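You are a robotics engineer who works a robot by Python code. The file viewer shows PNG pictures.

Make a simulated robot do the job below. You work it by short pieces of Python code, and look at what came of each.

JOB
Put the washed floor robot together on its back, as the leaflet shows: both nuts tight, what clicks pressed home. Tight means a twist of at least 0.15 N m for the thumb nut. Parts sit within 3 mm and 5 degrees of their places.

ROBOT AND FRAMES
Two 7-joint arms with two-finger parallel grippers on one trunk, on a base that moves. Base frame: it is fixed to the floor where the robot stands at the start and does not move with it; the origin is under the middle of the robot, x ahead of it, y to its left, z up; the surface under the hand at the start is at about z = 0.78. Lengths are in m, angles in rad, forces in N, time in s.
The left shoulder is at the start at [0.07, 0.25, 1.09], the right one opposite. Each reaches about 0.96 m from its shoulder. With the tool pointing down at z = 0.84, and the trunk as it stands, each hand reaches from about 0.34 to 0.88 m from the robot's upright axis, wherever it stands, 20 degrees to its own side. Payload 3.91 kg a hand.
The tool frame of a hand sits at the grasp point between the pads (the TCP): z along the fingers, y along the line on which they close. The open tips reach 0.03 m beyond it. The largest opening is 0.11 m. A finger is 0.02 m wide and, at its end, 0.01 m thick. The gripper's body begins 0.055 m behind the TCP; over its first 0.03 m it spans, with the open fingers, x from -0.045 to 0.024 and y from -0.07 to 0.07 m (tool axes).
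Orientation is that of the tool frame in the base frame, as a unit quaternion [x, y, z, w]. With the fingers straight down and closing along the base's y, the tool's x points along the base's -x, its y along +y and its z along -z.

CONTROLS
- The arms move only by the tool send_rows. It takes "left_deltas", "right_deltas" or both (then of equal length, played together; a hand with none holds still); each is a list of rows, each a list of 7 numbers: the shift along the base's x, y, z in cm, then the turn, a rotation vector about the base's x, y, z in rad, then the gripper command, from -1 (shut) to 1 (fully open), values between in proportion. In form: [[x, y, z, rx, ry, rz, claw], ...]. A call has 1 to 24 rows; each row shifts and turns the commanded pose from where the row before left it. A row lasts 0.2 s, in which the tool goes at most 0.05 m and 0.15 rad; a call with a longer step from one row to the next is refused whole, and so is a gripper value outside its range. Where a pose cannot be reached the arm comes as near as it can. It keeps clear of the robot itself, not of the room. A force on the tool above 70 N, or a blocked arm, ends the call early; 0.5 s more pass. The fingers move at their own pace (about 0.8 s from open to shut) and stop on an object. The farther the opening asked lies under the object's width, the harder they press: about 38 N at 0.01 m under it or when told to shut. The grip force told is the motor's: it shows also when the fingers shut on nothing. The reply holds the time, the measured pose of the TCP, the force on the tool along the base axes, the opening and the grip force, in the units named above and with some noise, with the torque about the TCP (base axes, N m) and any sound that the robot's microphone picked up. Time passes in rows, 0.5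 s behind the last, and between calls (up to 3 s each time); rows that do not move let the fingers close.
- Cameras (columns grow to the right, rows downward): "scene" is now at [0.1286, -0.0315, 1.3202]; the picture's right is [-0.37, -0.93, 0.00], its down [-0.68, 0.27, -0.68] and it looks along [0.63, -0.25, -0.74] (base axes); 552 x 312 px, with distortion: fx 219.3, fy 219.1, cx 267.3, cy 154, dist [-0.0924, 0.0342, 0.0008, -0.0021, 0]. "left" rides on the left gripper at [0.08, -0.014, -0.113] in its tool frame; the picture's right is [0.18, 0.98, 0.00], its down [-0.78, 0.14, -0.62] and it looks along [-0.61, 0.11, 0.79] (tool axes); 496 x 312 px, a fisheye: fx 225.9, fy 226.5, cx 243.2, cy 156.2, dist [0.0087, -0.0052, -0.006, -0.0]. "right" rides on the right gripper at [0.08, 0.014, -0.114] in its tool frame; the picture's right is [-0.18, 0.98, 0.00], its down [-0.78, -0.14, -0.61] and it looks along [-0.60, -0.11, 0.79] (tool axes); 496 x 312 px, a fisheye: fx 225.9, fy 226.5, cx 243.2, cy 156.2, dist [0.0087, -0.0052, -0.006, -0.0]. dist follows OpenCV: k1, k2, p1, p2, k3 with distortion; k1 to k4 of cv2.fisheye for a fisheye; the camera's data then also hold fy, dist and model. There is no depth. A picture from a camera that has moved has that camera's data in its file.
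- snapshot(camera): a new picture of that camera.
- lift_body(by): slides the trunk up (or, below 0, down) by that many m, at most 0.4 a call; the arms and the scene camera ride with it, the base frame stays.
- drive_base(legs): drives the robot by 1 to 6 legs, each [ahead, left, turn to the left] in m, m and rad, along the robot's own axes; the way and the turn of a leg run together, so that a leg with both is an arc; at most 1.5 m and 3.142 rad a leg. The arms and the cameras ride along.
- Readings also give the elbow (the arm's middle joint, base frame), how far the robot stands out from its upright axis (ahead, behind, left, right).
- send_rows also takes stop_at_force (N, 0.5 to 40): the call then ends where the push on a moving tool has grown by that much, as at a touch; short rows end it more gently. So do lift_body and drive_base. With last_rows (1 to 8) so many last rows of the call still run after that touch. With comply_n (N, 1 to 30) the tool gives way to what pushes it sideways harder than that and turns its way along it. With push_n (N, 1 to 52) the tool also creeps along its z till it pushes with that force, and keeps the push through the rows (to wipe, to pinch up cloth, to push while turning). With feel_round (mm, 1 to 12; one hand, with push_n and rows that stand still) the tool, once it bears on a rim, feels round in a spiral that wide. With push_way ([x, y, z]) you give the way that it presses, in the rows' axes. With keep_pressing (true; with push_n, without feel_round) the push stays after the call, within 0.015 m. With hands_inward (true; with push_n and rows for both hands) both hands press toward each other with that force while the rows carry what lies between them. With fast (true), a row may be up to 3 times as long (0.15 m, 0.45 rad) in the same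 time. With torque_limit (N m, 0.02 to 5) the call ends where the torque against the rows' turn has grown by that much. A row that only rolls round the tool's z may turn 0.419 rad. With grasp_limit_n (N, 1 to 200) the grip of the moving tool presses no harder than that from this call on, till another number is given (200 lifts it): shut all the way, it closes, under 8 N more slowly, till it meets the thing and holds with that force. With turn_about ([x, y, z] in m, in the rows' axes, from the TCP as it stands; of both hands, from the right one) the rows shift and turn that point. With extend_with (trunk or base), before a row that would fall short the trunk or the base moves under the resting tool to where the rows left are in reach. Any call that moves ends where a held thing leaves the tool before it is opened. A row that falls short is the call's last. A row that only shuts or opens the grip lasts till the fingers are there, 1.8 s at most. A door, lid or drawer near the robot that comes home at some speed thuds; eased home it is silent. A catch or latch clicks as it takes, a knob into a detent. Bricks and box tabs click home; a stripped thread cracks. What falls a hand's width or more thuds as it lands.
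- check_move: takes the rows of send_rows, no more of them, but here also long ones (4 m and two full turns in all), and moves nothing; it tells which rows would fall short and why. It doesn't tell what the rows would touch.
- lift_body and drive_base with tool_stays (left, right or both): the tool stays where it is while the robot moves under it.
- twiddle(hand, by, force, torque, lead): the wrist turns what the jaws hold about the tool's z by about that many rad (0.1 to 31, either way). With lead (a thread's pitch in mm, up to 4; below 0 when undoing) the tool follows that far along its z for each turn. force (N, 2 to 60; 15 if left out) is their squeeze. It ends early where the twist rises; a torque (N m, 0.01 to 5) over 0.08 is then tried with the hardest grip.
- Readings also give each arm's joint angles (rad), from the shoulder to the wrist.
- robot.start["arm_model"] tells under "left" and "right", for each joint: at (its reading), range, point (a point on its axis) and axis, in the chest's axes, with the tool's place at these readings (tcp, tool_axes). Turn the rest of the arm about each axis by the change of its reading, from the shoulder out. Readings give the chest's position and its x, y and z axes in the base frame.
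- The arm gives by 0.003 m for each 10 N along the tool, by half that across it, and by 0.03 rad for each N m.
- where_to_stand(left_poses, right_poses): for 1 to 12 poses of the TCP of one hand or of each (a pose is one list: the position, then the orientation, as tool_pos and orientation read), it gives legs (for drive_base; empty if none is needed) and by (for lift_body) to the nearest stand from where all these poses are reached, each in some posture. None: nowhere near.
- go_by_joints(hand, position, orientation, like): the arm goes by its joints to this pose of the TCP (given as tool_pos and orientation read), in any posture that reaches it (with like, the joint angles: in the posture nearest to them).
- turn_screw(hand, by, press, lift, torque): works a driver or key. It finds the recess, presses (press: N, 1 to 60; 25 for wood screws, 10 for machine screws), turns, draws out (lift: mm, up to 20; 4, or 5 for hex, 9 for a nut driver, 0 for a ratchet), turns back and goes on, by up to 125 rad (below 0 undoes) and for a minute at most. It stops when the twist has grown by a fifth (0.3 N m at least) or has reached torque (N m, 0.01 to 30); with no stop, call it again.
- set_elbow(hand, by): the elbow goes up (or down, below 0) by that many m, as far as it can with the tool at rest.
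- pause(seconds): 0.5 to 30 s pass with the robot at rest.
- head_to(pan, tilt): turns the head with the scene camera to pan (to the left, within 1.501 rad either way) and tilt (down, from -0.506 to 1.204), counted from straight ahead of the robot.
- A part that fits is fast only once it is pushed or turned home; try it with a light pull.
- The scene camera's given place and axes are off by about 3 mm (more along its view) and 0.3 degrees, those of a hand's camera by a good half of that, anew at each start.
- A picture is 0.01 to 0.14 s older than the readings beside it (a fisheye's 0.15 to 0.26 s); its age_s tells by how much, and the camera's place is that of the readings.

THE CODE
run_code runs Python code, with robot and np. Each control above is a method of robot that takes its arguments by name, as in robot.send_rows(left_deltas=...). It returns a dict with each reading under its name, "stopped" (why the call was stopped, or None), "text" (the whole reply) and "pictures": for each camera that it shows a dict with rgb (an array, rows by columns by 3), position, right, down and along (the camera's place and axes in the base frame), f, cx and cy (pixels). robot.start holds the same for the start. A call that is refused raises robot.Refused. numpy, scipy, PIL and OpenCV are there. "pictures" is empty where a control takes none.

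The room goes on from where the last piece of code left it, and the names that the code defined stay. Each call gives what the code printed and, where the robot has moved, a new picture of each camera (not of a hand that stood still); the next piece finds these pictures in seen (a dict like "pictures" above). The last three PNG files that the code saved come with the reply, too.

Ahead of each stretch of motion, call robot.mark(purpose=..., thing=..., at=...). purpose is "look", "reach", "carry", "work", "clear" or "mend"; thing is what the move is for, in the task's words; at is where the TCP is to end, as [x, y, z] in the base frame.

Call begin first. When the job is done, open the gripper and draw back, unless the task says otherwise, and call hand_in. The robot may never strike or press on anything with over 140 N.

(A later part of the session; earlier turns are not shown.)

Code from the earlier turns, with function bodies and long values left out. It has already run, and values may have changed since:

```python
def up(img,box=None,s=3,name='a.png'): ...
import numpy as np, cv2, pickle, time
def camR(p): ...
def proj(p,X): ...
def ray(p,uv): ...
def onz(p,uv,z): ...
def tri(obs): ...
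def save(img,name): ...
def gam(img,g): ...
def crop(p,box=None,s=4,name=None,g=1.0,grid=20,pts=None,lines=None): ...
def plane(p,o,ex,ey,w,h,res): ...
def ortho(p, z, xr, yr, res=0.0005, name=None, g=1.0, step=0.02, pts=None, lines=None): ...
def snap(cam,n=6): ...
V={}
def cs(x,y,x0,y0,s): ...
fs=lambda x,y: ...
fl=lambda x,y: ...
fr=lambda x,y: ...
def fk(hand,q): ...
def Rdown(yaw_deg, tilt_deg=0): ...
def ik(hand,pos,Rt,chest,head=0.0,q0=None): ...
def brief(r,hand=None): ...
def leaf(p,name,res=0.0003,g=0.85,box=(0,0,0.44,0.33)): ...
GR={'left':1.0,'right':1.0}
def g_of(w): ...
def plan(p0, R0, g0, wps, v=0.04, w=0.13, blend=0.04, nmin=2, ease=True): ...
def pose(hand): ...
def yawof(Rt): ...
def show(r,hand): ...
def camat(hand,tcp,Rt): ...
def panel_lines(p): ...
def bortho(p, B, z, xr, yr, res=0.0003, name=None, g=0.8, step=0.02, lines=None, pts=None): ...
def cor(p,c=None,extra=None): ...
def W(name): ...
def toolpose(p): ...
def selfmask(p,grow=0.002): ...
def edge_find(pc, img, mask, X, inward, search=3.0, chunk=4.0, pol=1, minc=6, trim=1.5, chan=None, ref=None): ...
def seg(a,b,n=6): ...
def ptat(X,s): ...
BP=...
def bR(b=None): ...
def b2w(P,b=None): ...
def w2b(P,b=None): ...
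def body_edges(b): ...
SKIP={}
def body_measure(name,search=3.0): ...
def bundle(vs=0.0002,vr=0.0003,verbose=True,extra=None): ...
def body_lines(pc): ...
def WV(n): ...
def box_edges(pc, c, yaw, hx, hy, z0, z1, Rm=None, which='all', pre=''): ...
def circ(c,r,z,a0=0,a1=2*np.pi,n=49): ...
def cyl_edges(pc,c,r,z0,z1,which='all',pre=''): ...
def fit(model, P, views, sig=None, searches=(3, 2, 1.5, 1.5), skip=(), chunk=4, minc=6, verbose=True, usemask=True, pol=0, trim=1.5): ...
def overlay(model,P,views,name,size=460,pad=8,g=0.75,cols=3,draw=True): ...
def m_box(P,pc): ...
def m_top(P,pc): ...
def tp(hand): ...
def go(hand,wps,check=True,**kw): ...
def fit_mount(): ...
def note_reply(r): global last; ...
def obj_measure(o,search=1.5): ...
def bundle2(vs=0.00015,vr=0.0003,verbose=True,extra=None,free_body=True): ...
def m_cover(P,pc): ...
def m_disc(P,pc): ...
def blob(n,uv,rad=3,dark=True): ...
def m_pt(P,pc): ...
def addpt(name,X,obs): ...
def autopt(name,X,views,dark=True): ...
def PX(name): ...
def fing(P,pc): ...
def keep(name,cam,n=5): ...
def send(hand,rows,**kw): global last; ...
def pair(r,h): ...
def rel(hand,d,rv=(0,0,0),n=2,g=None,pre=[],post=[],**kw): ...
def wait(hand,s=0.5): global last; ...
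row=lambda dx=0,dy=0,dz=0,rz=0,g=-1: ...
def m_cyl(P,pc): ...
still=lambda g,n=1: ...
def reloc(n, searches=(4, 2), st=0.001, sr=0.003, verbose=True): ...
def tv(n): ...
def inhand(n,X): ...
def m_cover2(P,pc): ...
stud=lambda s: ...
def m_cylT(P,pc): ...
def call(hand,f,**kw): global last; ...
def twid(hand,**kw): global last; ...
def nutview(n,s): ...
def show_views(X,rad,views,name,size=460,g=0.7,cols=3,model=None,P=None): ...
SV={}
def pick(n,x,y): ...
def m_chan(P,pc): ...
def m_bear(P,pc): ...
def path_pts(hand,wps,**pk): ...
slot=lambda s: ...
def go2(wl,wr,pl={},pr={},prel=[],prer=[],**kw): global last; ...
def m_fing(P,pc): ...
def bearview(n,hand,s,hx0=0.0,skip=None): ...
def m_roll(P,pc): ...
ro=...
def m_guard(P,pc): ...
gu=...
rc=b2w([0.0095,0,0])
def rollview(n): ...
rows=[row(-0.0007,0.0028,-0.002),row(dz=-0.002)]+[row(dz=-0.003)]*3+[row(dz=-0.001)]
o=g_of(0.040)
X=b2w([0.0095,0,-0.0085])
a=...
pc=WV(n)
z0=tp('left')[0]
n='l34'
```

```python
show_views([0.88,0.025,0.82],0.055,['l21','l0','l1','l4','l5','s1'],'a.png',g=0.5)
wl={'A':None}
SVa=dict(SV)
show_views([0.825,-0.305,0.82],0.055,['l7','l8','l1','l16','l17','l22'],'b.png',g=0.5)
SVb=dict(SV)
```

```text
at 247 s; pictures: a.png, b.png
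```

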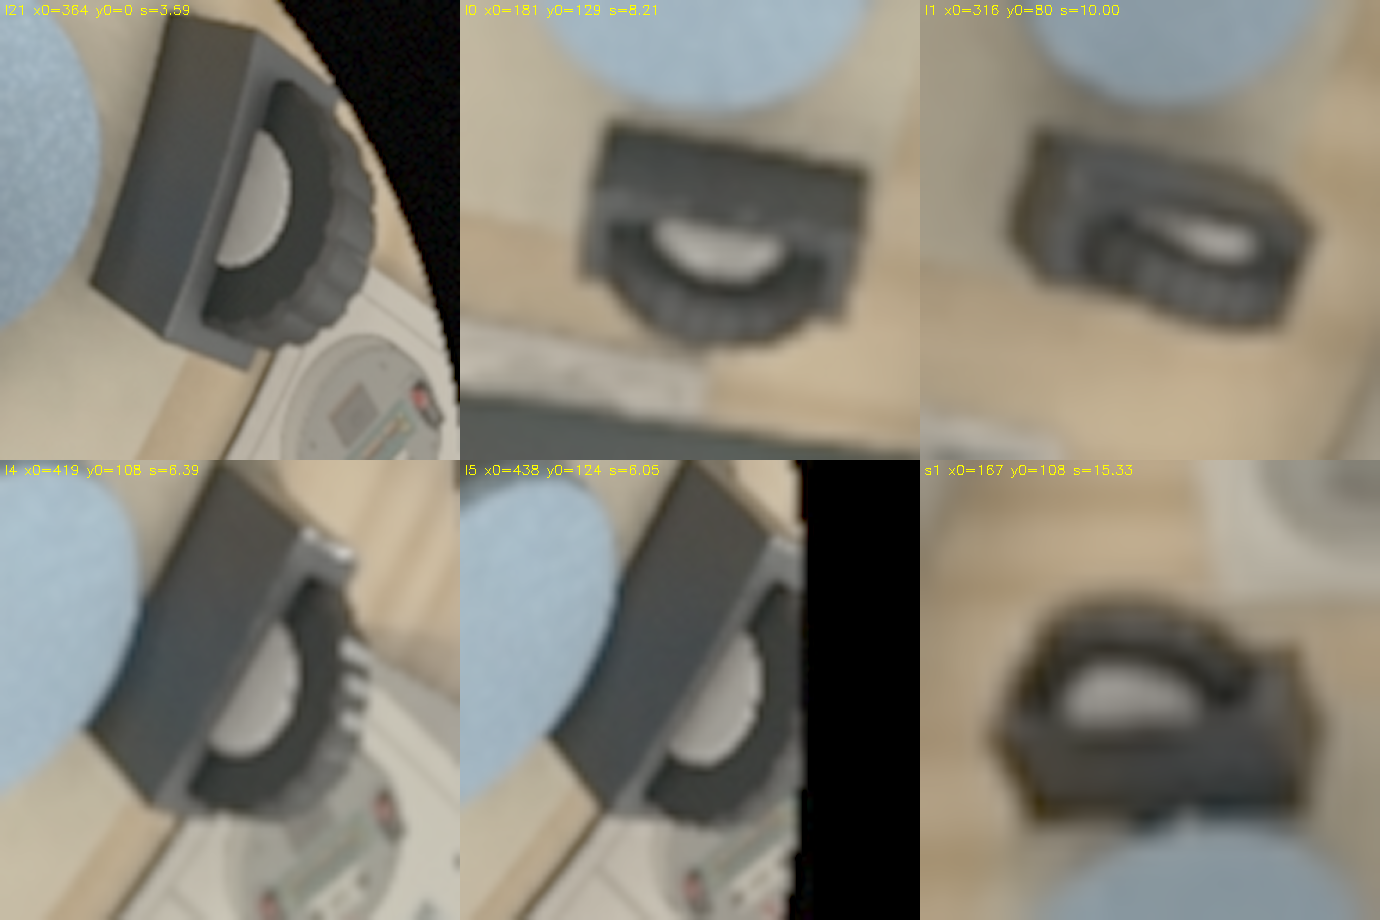

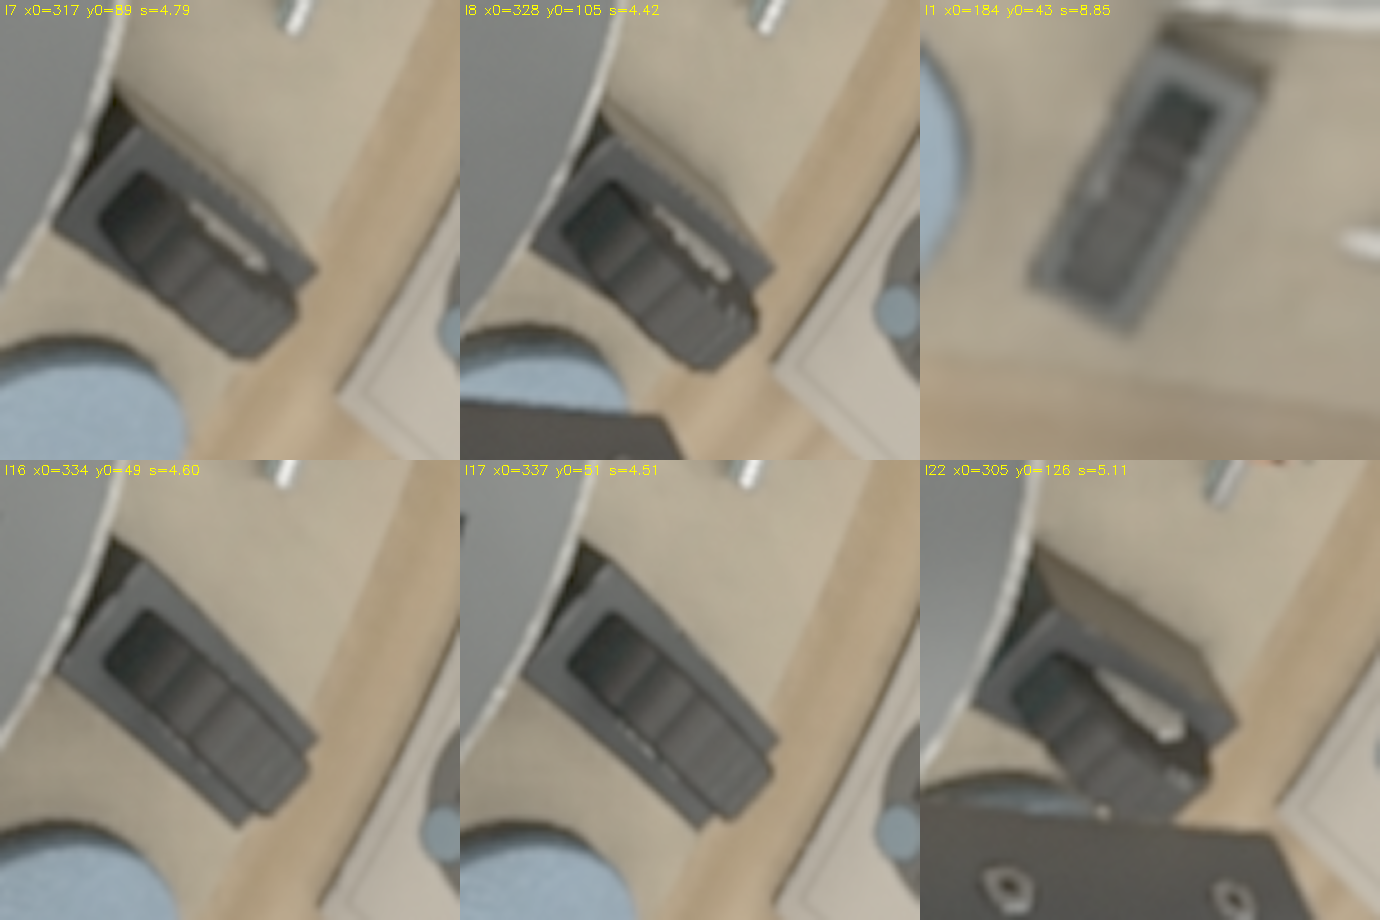

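```python
SV.update(SVa)
A=tri([pick('l21',91,283),pick('l0',610,121),pick('l4',88,730),pick('l5',552,736)])
B=tri([pick('l21',166,337),pick('l0',594,188),pick('l4',153,805),pick('l5',610,808)])
C=tri([pick('l21',257,28),pick('l0',864,222),pick('l4',304,532),pick('l5',770,537)])
D=tri([pick('l21',247,371),pick('l0',579,277),pick('l1',1040,282)])
for x in (A,B,C,D): print(x)
SV.update(SVb)
E_=tri([pick('l7',53,226),pick('l8',529,243),pick('l16',58,667),pick('l17',521,668),pick('l1',1162,38)])
F_=tri([pick('l7',319,269),pick('l8',775,268),pick('l16',319,740),pick('l17',779,739),pick('l22',1240,722),pick('l1',1131,337)])
G_=tri([pick('l16',240,829),pick('l17',702,830),pick('l1',1024,283)])
H_=tri([pick('l7',139,123),pick('l8',614,133),pick('l16',143,560),pick('l17',609,561),pick('l22',1060,611)])
for x in (E_,F_,G_,H_): print(x)
c=(C[0]+D[0])/2; e=C[0]-B[0]
wL=dict(x=c[0],y=c[1],yaw=np.arctan2(e[1],e[0]),hx=0.0375,hy=0.0165,z0=0.793,z1=c[2])
c=(E_[0]+F_[0])/2; e=F_[0]-H_[0]
wR=dict(x=c[0],y=c[1],yaw=np.arctan2(e[1],e[0]),hx=0.0375,hy=0.0165,z0=0.793,z1=c[2]); print(wL,wR)
wR=fit(m_top,wR,['l7','l8','l16','l17','l1'],dict(x=.002,y=.002,yaw=.03,hx=.002,hy=.002,z1=.002),verbose=2,searches=(1.5,1.5,1.2))
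wL=fit(m_box,dict(wL,hx=wR['hx'],hy=wR['hy']),['l21','l0','l4','l1','s1'],dict(x=.002,y=.002,yaw=.03,z0=.002,z1=.002),verbose=2,searches=(1.5,1.5,1.2))
```

```text
(array([ 0.8585, -0.0026,  0.801 ]), [[-0.05, 0.72], [0.45, 0.06], [0.31, 0.38], [-0.53, -0.25]])
(array([ 0.8647, -0.0042,  0.8241]), [[-1.31, -0.34], [-0.14, 0.3], [0.2, -0.4], [0.16, 0.34]])
(array([0.8625, 0.0687, 0.8269]), [[-3.32, -0.06], [0.44, 0.97], [-0.39, -0.13], [0.74, 0.66]])
(array([ 0.894 , -0.0063,  0.8258]), [[-1.68, 0.03], [-0.08, 0.17], [0.33, 0.42]])
(array([ 0.7697, -0.3031,  0.8308]), [[0.13, 0.53], [-2.18, -0.35], [0.69, -0.48], [0.99, 0.18], [0.04, 0.13]])
(array([ 0.8516, -0.3095,  0.8258]), [[-0.23, 0.14], [-0.08, 0.02], [-0.32, -0.68], [-0.3, 0.13], [0.26, 0.53], [0.19, 0.27]])
(array([ 0.8364, -0.3371,  0.8285]), [[0.02, 0.08], [-0.52, 0.42], [0.31, 0.17]])
(array([ 0.7857, -0.2778,  0.8249]), [[0.38, 0.38], [-0.2, 0.03], [0.26, -0.23], [0.11, 0.2], [-0.5, -0.37]])
{'x': np.float64(0.8782461201342144), 'y': np.float64(0.031189003363491653), 'yaw': np.float64(1.6011463127410674), 'hx': 0.0375, 'hy': 0.0165, 'z0': 0.793, 'z1': np.float64(0.8263416285454046)} {'x': np.float64(0.8106702824438616), 'y': np.float64(-0.3062686329035943), 'yaw': np.float64(-0.4486575259814417), 'hx': 0.0375, 'hy': 0.0165, 'z0': 0.793, 'z1': np.float64(0.8282810155505532)}
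  l7 {'t0': -0.0, 't1': 0.2, 't2': -0.0, 't3': 0.3}
  l8 {'t0': 0.0, 't1': 0.2, 't2': -0.4, 't3': 0.1}
  l16 {'t0': 0.1, 't1': -0.3, 't2': -0.1, 't3': -0.2}
  l17 {'t0': -0.2, 't1': 0.2, 't2': 0.1, 't3': -0.0}
  l1 {'t0': 0.5, 't1': -0.2, 't2': 0.0, 't3': -0.3}
{'x': '811.5±0.3', 'y': '-307.8±0.2', 'yaw': '-25.95±0.13', 'hx': '37.7±0.1', 'hy': '16.6±0.1', 'z1': '826.0±0.3'}
  l21 {'t0': 0.1, 't2': -0.0, 'b2': -0.1, 't3': -1.3}
  l0 {'t0': -0.3, 't1': -0.1, 't2': 0.7, 'b2': 0.2, 'v2': 0.1, 't3': 0.0, 'v3': -0.2}
  l4 {'t0': -0.1, 'b1': -0.6, 'v1': -0.2, 't2': 0.7, 'b2': 0.2, 'v2': -0.1, 't3': -0.2, 'v3': -0.1}
  l1 {'t0': -0.1, 'v0': -1.0, 't1': -0.2, 'b2': 0.6, 'v2': 0.3, 't3': 0.4, 'b3': -0.3}
  s1 {'t0': -0.3, 'v0': -0.3, 't1': -0.3, 't2': -0.2, 'b2': 0.5, 'v2': -0.2, 'b3': -0.2}
{'x': '882.4±0.3', 'y': '30.5±0.2', 'yaw': '87.60±0.18', 'z0': '792.0±0.4', 'z1': '825.0±0.3'}
at 247 s; pictures: none, as the robot has not moved
```

```python
wait('right'); keep('r6','right')
g6=fit(m_guard,gu,['r6'],dict(x=.003,y=.003,yaw=.03,z1=.002),verbose=2,searches=(3,2,1.5))
t,Rt=tv('r6'); print(t,yawof(Rt),Rt.apply([0,0,1]))
overlay(m_guard,g6,['r6'],'a.png',size=900)
```

```text
t 247.6 right pos [0.5094, -0.5615, 0.8683] yaw -8.0 z [-0.002  0.004] F [-0.6, 0.2, -0.1] T [-0.01, -0.04, 0.07] w 0.0759 gf 0.1 stopped None []
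  r6 {'ot1': -0.1, 'ot3': -0.2, 'at1': 0.4, 'at2': 0.8, 'at3': 0.1, 'bt0': 0.1, 'bt1': 0.1, 'bt2': 0.2, 'bt3': 0.2, 'ct0': 0.2, 'ct1': 0.3, 'ct3': 0.2}
{'x': '508.8±0.1', 'y': '-561.6±0.0', 'yaw': '-97.94±0.03', 'z1': '805.3±0.2'}
[ 0.5083 -0.5604  0.8695] -7.813273403009606 [-0.002   0.0033 -1.    ]
at 248 s; pictures: scene, a.png
```

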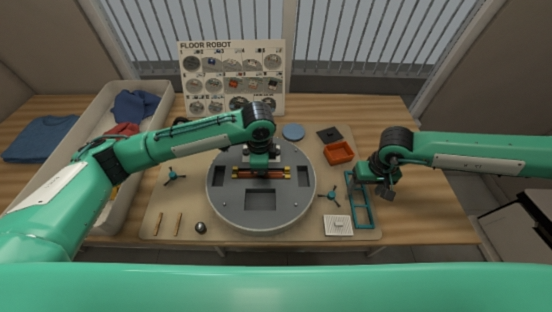

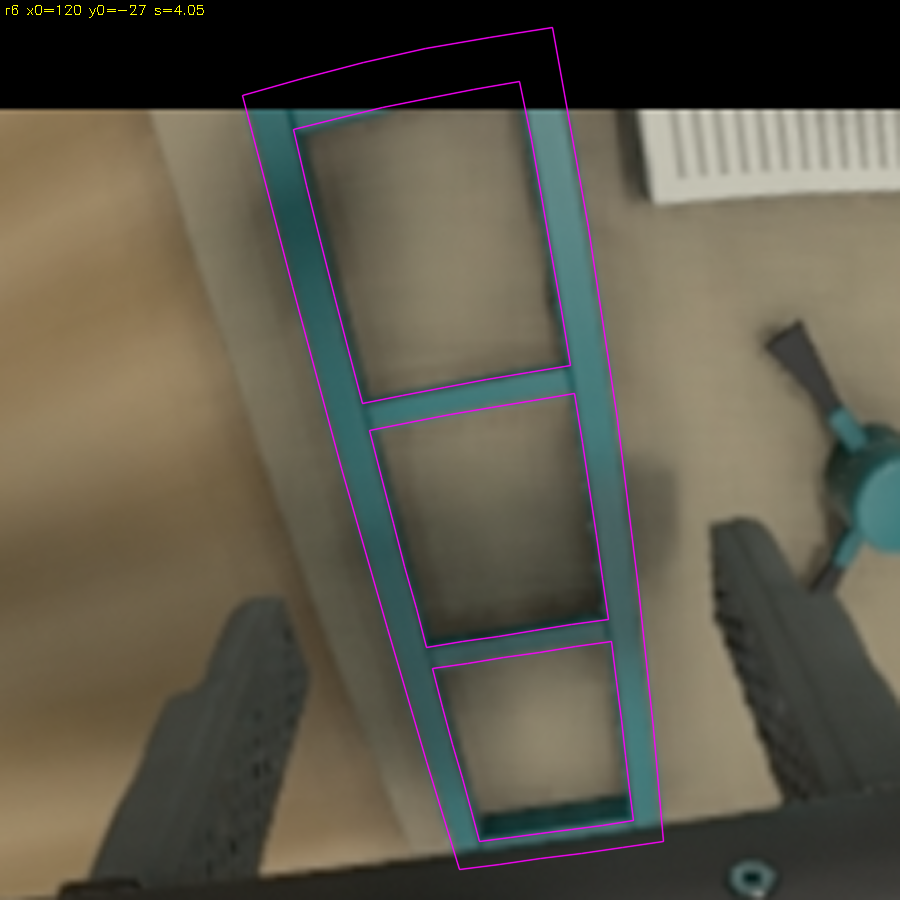

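```python
gg=np.array([g6['x'],g6['y'],0.8268]); gy=np.degrees(g6['yaw'])+90
wg=np.array([wL['x'],wL['y'],0.905]); wy=np.degrees(wL['yaw'])-180
tl=tp('left')[0]
robot.mark(purpose='reach',thing='roller guard (right hand); left hand clears to the left wheel',at=gg.tolist())
go2([(tl+[0,0,0.055],None,-1),([0.68,-0.18,0.945],None,g_of(0.02)),([0.865,0.013,0.93],Rdown(wy),g_of(0.04)),(wg,Rdown(wy),g_of(0.04))],
    [(gg,Rdown(gy),g_of(0.068))],pl=dict(blend=0.03),pr=dict(v=0.008))
keep('r7','right',2); g7=fit(m_guard,g6,['r7'],dict(x=.003,y=.003,yaw=.03,z1=.002),verbose=1,searches=(3,2,1.5)); print(np.round(inhand('r7',[g7['x'],g7['y'],g7['z1']])*1e3,1))
```

```text
t 251.5 left pos [0.883, 0.0307, 0.891] yaw -92.6 z [-0.003 -0.006] F [-0.1, 0.2, 0.3] T [-0.02, 0.0, 0.02] w 0.0401 gf 0.1 stopped None ["left joints allow a turn about the tool's z of: [1.745, -4.189]", "right joints allow a turn about the tool's z of: [5.061, -1.047]"]
   rows 14 err mm [  0.2   1.3 -15.7]
t 251.5 right pos [0.51, -0.5636, 0.8275] yaw -8.0 z [0.    0.002] F [0.1, -0.5, -0.1] T [-0.01, 0.03, 0.03] w 0.0679 gf 0.1 stopped None ["left joints allow a turn about the tool's z of: [1.745, -4.189]", "right joints allow a turn about the tool's z of: [5.061, -1.047]"]
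   rows 14 err mm [ 1.7 -0.3  0.6]
{'x': '509.7±0.1', 'y': '-562.1±0.0', 'yaw': '-97.96±0.04', 'z1': '805.2±0.1'}
[ 0.7 -0.4 22.2]
at 252 s; pictures: scene, right, left
```

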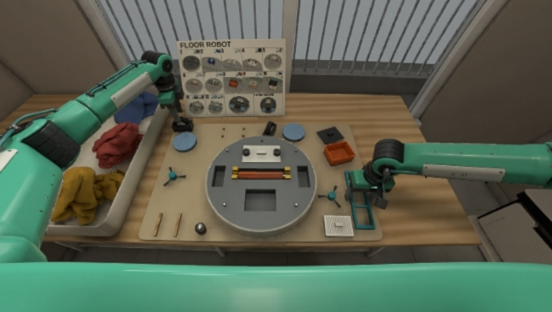

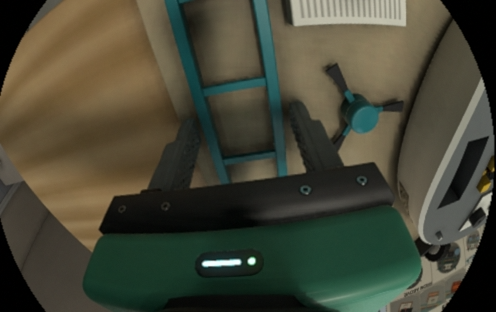

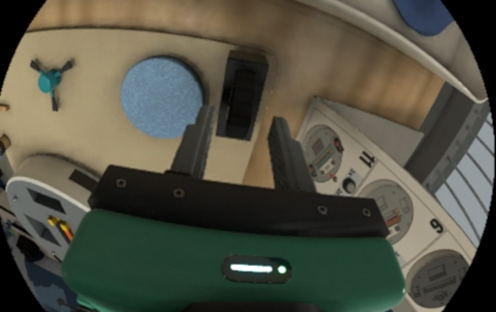

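```python
send('right',[row(g=-1)])
t=tp('right')[0]; YB=np.degrees(BP['yaw']); hov=rc+[0,0,0.047]
wps=[(t+[0,0,0.055],None,-1),([0.525,-0.51,0.925],Rdown(-25),-1),(hov+[-0.004,-0.015,0.025],Rdown(YB-90),-1),(hov,Rdown(YB-90),-1)]
print(path_pts('right',wps,blend=0.025,v=0.035))
robot.mark(purpose='carry',thing='roller guard',at=(rc+[0,0,0.033]).tolist())
go('right',wps,blend=0.025,v=0.035)
wait('right')
def guardview(n):
    keep(n,'right'); SKIP[n]=['bay','roll']; reloc(n); t,Rt=tv(n); X=t+Rt.apply([0.0007,0,0.0222])
    a=fit(m_guard,dict(g7,x=X[0],y=X[1],z1=X[2],yaw=np.radians(yawof(Rt)-90)),[n],dict(x=.002,y=.002,z1=.001,yaw=.02),verbose=2,searches=(2,1.5,1.5))
    X=np.array([a['x'],a['y'],a['z1']]); print('tcp',t,yawof(Rt),Rt.apply([0,0,1]),'body',np.round(w2b(X)*1e3,1),'inhand',np.round(inhand(n,X)*1e3,1),'dyaw',YB-180-np.degrees(a['yaw']))
    pc=WV(n); crop(V[n],(130,0,370,200),5,'a.png',g=0.7,lines=body_lines(pc)); return a
g8=guardview('r8'); keep('s11','scene',4); crop(V['s11'],(210,130,320,210),10,'b.png',g=0.8);
```

```text
t 252.5 right pos [0.5097, -0.5641, 0.8277] yaw -7.8 z [-0.004  0.004] F [-0.8, 0.4, -0.1] T [0.0, 0.04, -0.03] w 0.0566 gf 38.2 stopped None ["right joints allow a turn about the tool's z of: [5.061, -1.047]"]
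[[ 0.5113 -0.5628  0.8426]
 [ 0.5118 -0.5609  0.8737]
 [ 0.5155 -0.5466  0.8958]
 [ 0.5211 -0.5251  0.9129]
 [ 0.5277 -0.501   0.9242]
 [ 0.5335 -0.4813  0.9252]
 [ 0.5404 -0.4581  0.9254]
 [ 0.5472 -0.4348  0.9255]
 [ 0.5541 -0.4116  0.9257]
 [ 0.561  -0.3883  0.9258]
 [ 0.5679 -0.3651  0.926 ]
 [ 0.5748 -0.3418  0.9261]
 [ 0.5816 -0.3186  0.9263]
 [ 0.5885 -0.2954  0.9264]
 [ 0.5928 -0.2808  0.9243]
 [ 0.5975 -0.264   0.91  ]
 [ 0.5988 -0.259   0.9016]]
t 257.0 right pos [0.5988, -0.2592, 0.9004] yaw -96.1 z [-0.002 -0.007] F [0.7, -0.5, 0.1] T [0.02, -0.01, -0.02] w 0.0566 gf 37.9 stopped None ["right joints allow a turn about the tool's z of: [3.316, -2.967]"]
   rows 17 at [ 0.6002 -0.2581  0.9009] err mm [ 1.4  0.9 -0.7]
t 257.5 right pos [0.5986, -0.2594, 0.9004] yaw -96.1 z [-0.002 -0.007] F [-0.4, -0.3, 0.3] T [0.03, -0.04, -0.01] w 0.0566 gf 38.0 stopped None []
r8 41 mad 0.05 shift mm (base) [-1.41 -0.63 -0.15] turn mrad (base) [-0.75 -1.89  0.99]
  r8 {'ot1': -0.9, 'ot3': -0.4, 'at1': 0.1, 'at2': 0.1, 'at3': 0.5, 'bt0': 0.5, 'bt1': 0.0, 'bt2': 0.3, 'bt3': -0.4, 'ct0': -0.0, 'ct1': -0.0, 'ct3': -1.2}
{'x': '599.0±0.0', 'y': '-258.7±0.1', 'z1': '878.6±0.1', 'yaw': '-185.96±0.05'}
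tcp [ 0.5989 -0.2591  0.9008] -95.89953464449323 [-0.0007 -0.0044 -1.    ] body [ 9.7  0.4 24. ] inhand [ 0.5  0.1 22.2] dyaw -0.04977637932171319
at 258 s; pictures: scene, right, a.png, b.png
```

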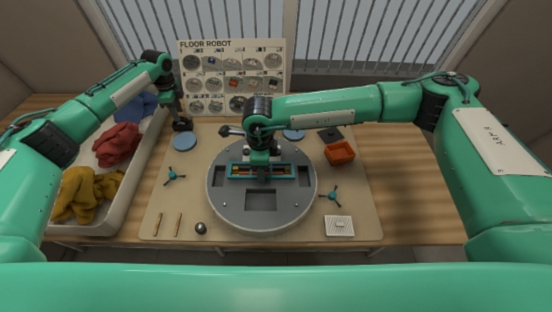

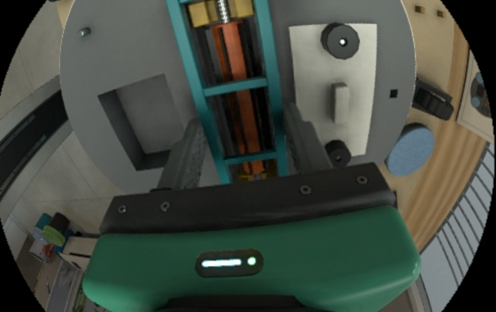

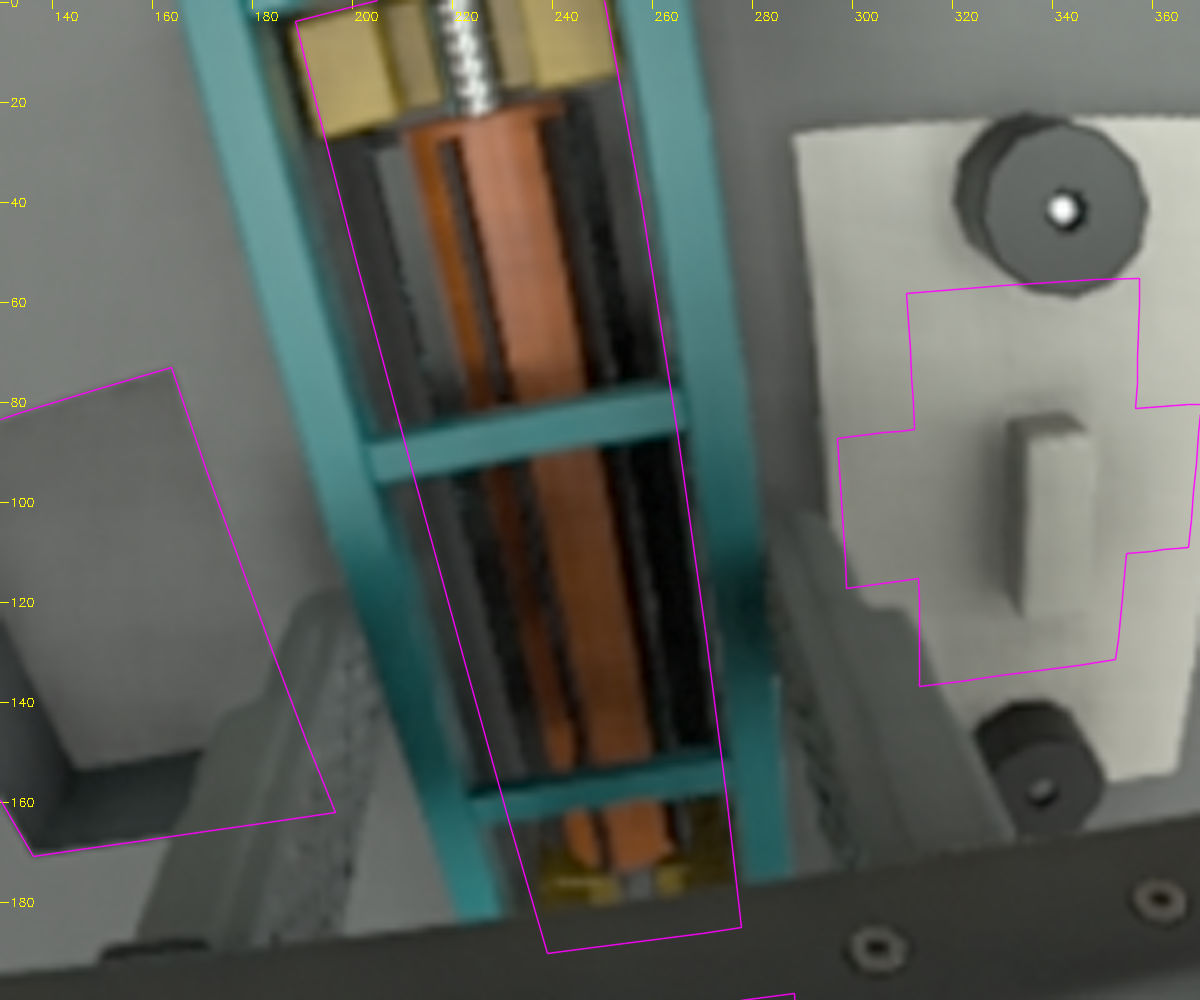

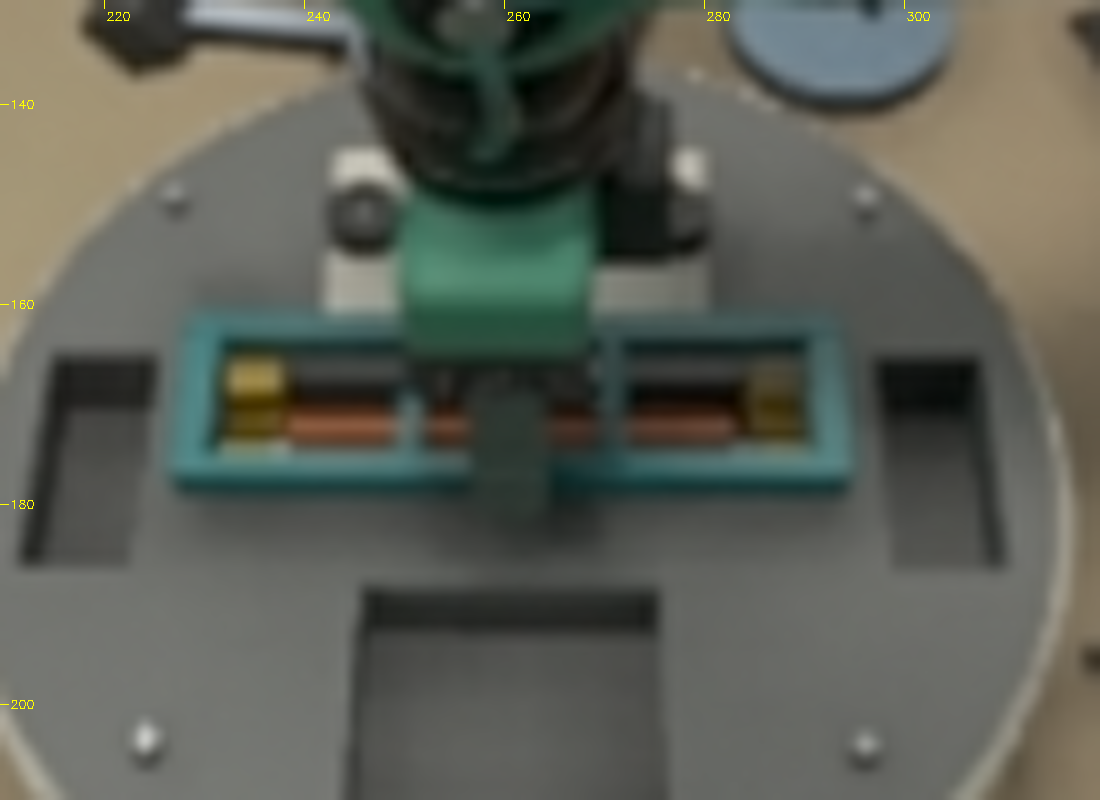

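```python
rows=[[-0.02,-0.05,-0.1,0.006,0,0,-1],row(dz=-0.0015)]+[row(dz=-0.002)]*7
r=send('right',rows,stop_at_force=5)
print(w2b(tp('right')[0]))
```

```text
t 259.8 right pos [0.5992, -0.259, 0.8883] yaw -96.0 z [0. 0.] F [0.3, -0.4, -1.4] T [0.14, -0.12, -0.01] w 0.0566 gf 37.6 stopped stopped in row 9 (right hand): the force on the tool changed by as much as was asked; the commanded pose now lies on the row's line, as far along as the tool got ["right joints allow a turn about the tool's z of: [3.316, -2.967]", 'heard: snap', "stopped in row 9 (right hand): the force on the tool changed by as much as was asked; the commanded pose now lies on the row's line, as far along as the tool got"]
[ 0.0111 -0.0006  0.0333]
at 260 s; pictures: scene, right
```

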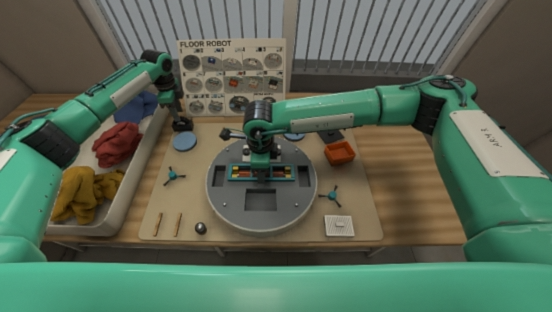

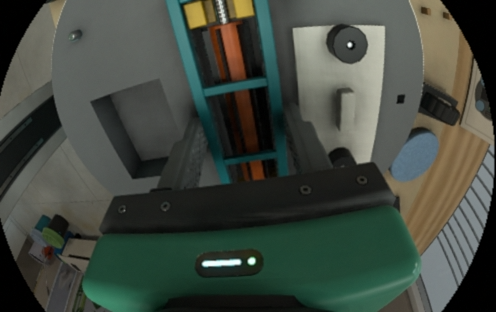

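```python
def press_pull(hand,F=20,pull=3.5,n=5):
    r=send(hand,[row(g=GR[hand])]*n,push_n=F); z0=tp(hand)[0][2]; Fz=r[hand+'_wrist_force'][2]
    up=Fz*0.0003
    r=send(hand,[row(dz=up*0.6,g=GR[hand]),row(dz=up*0.4,g=GR[hand]),row(dz=pull*0.0003,g=GR[hand])]+still(GR[hand],3))
    print('   pull: rise mm',round((tp(hand)[0][2]-z0)*1e3,1),'mean force',r.get(hand+'_mean force'))
    return r
robot.mark(purpose='work',thing='roller guard',at=(rc+[0,0,0.033]).tolist())
r=press_pull('right')
```

```text
t 260.9 right pos [0.5992, -0.259, 0.8883] yaw -96.0 z [0. 0.] F [-0.5, -1.5, 20.6] T [-0.07, -0.18, 0.02] w 0.0566 gf 38.3 stopped None ["right joints allow a turn about the tool's z of: [3.316, -2.967]"]
t 262.2 right pos [0.5992, -0.259, 0.8883] yaw -96.0 z [0. 0.] F [-0.3, -2.4, 3.4] T [0.0, -0.3, 0.04] w 0.0566 gf 37.6 stopped None ["right joints allow a turn about the tool's z of: [3.316, -2.967]"]
   pull: rise mm 0.0 mean force [0.4, -2.26, 4.02]
at 262 s; pictures: scene
```

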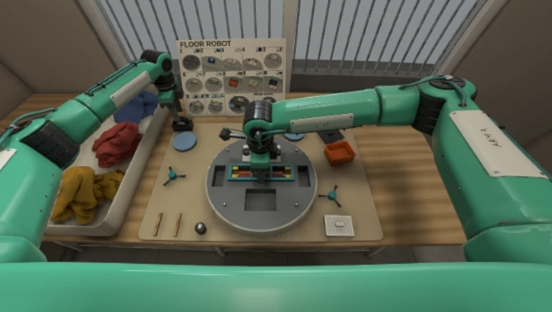

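```python
z0=tp('right')[0][2]
r=send('right',[row(dz=0.002),row(dz=0.0015)]+still(-1,3)); print(r.get('right_mean force'),(tp('right')[0][2]-z0)*1e3)
g9=guardview('r9')
```

```text
t 263.3 right pos [0.5992, -0.259, 0.8883] yaw -96.0 z [0. 0.] F [2.3, -1.7, -6.1] T [-0.02, -0.34, 0.0] w 0.0566 gf 37.5 stopped None ["right joints allow a turn about the tool's z of: [3.316, -2.967]"]
[1.5, -2.07, -6.07] 0.010284215964717625
r9 45 mad 0.05 shift mm (base) [-1.98  0.29  0.92] turn mrad (base) [-0.04 -1.43  0.07]
  r9 {'ot1': -0.7, 'ot3': -0.4, 'at1': 0.2, 'at2': 0.0, 'at3': 0.3, 'bt0': 0.6, 'bt1': -0.3, 'bt2': 0.2, 'bt3': -0.3, 'ct0': -0.1, 'ct1': 0.0, 'ct3': -0.6}
{'x': '598.7±0.0', 'y': '-259.1±0.1', 'z1': '866.3±0.1', 'yaw': '-185.97±0.04'}
tcp [ 0.5985 -0.2594  0.8888] -95.86799954740893 [ 0.0036 -0.0011 -1.    ] body [ 9.4 -0.1 11.7] inhand [ 0.4  0.1 22.5] dyaw -0.03503363127168768
at 263 s; pictures: scene, a.png
```

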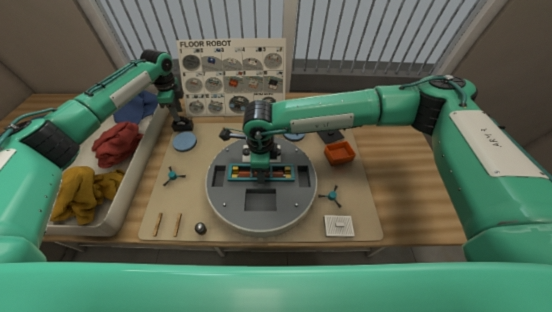

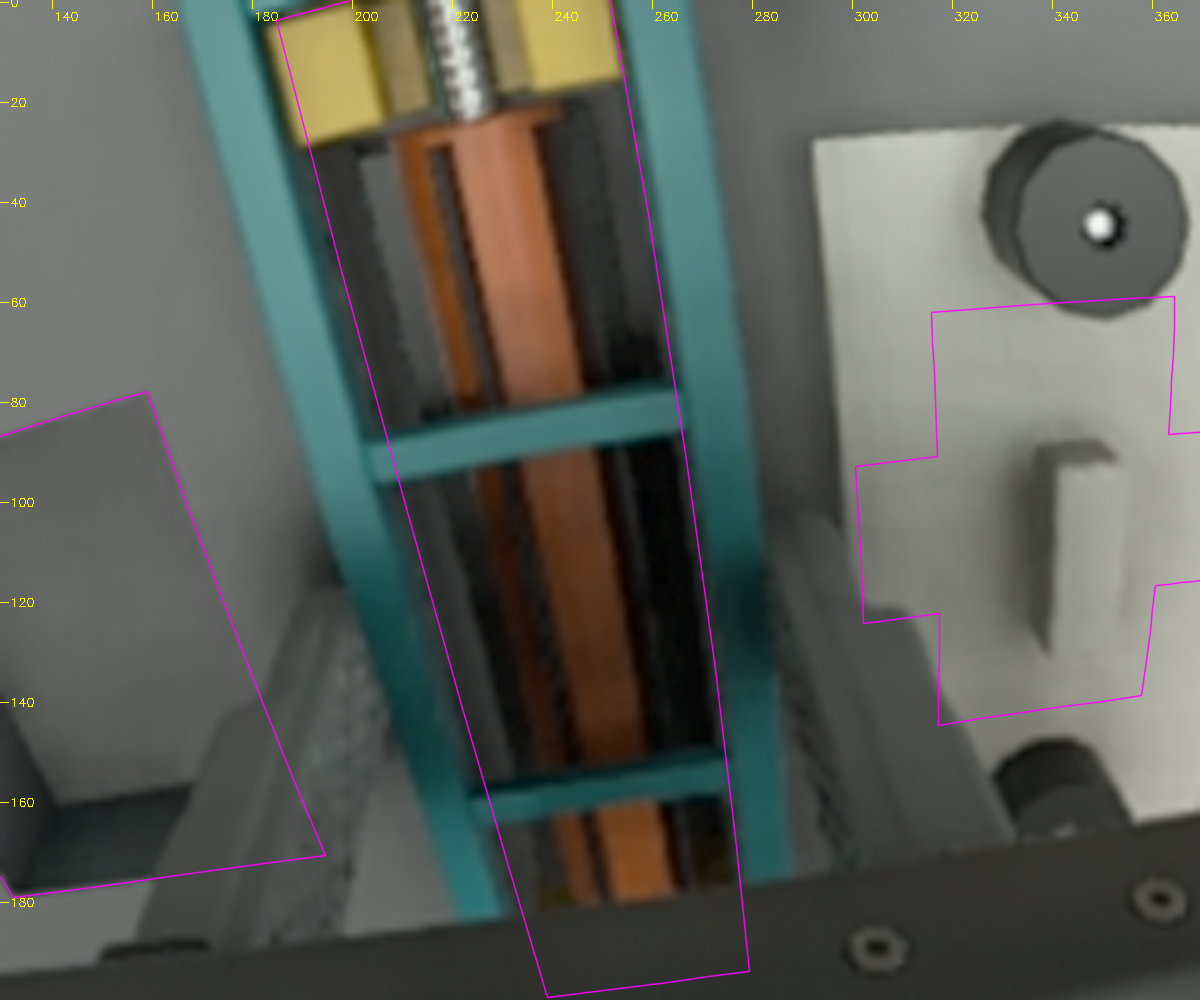

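```python
show_views([0.685,-0.545,0.81],0.07,['l20','r0','r1','s0','s1','l1'],'a.png',g=0.6)
SVa=dict(SV)
show_views([0.765,-0.55,0.80],0.06,['l20','r1','l0','s0','s1','l1'],'b.png',g=0.5)
SVb=dict(SV)
show_views([0.43,-0.47,0.80],0.06,['r0','r1','l18','s0','s1','r2'],'c.png',g=0.9)
SVc=dict(SV)
```

```text
at 263 s; pictures: a.png, b.png, c.png
```

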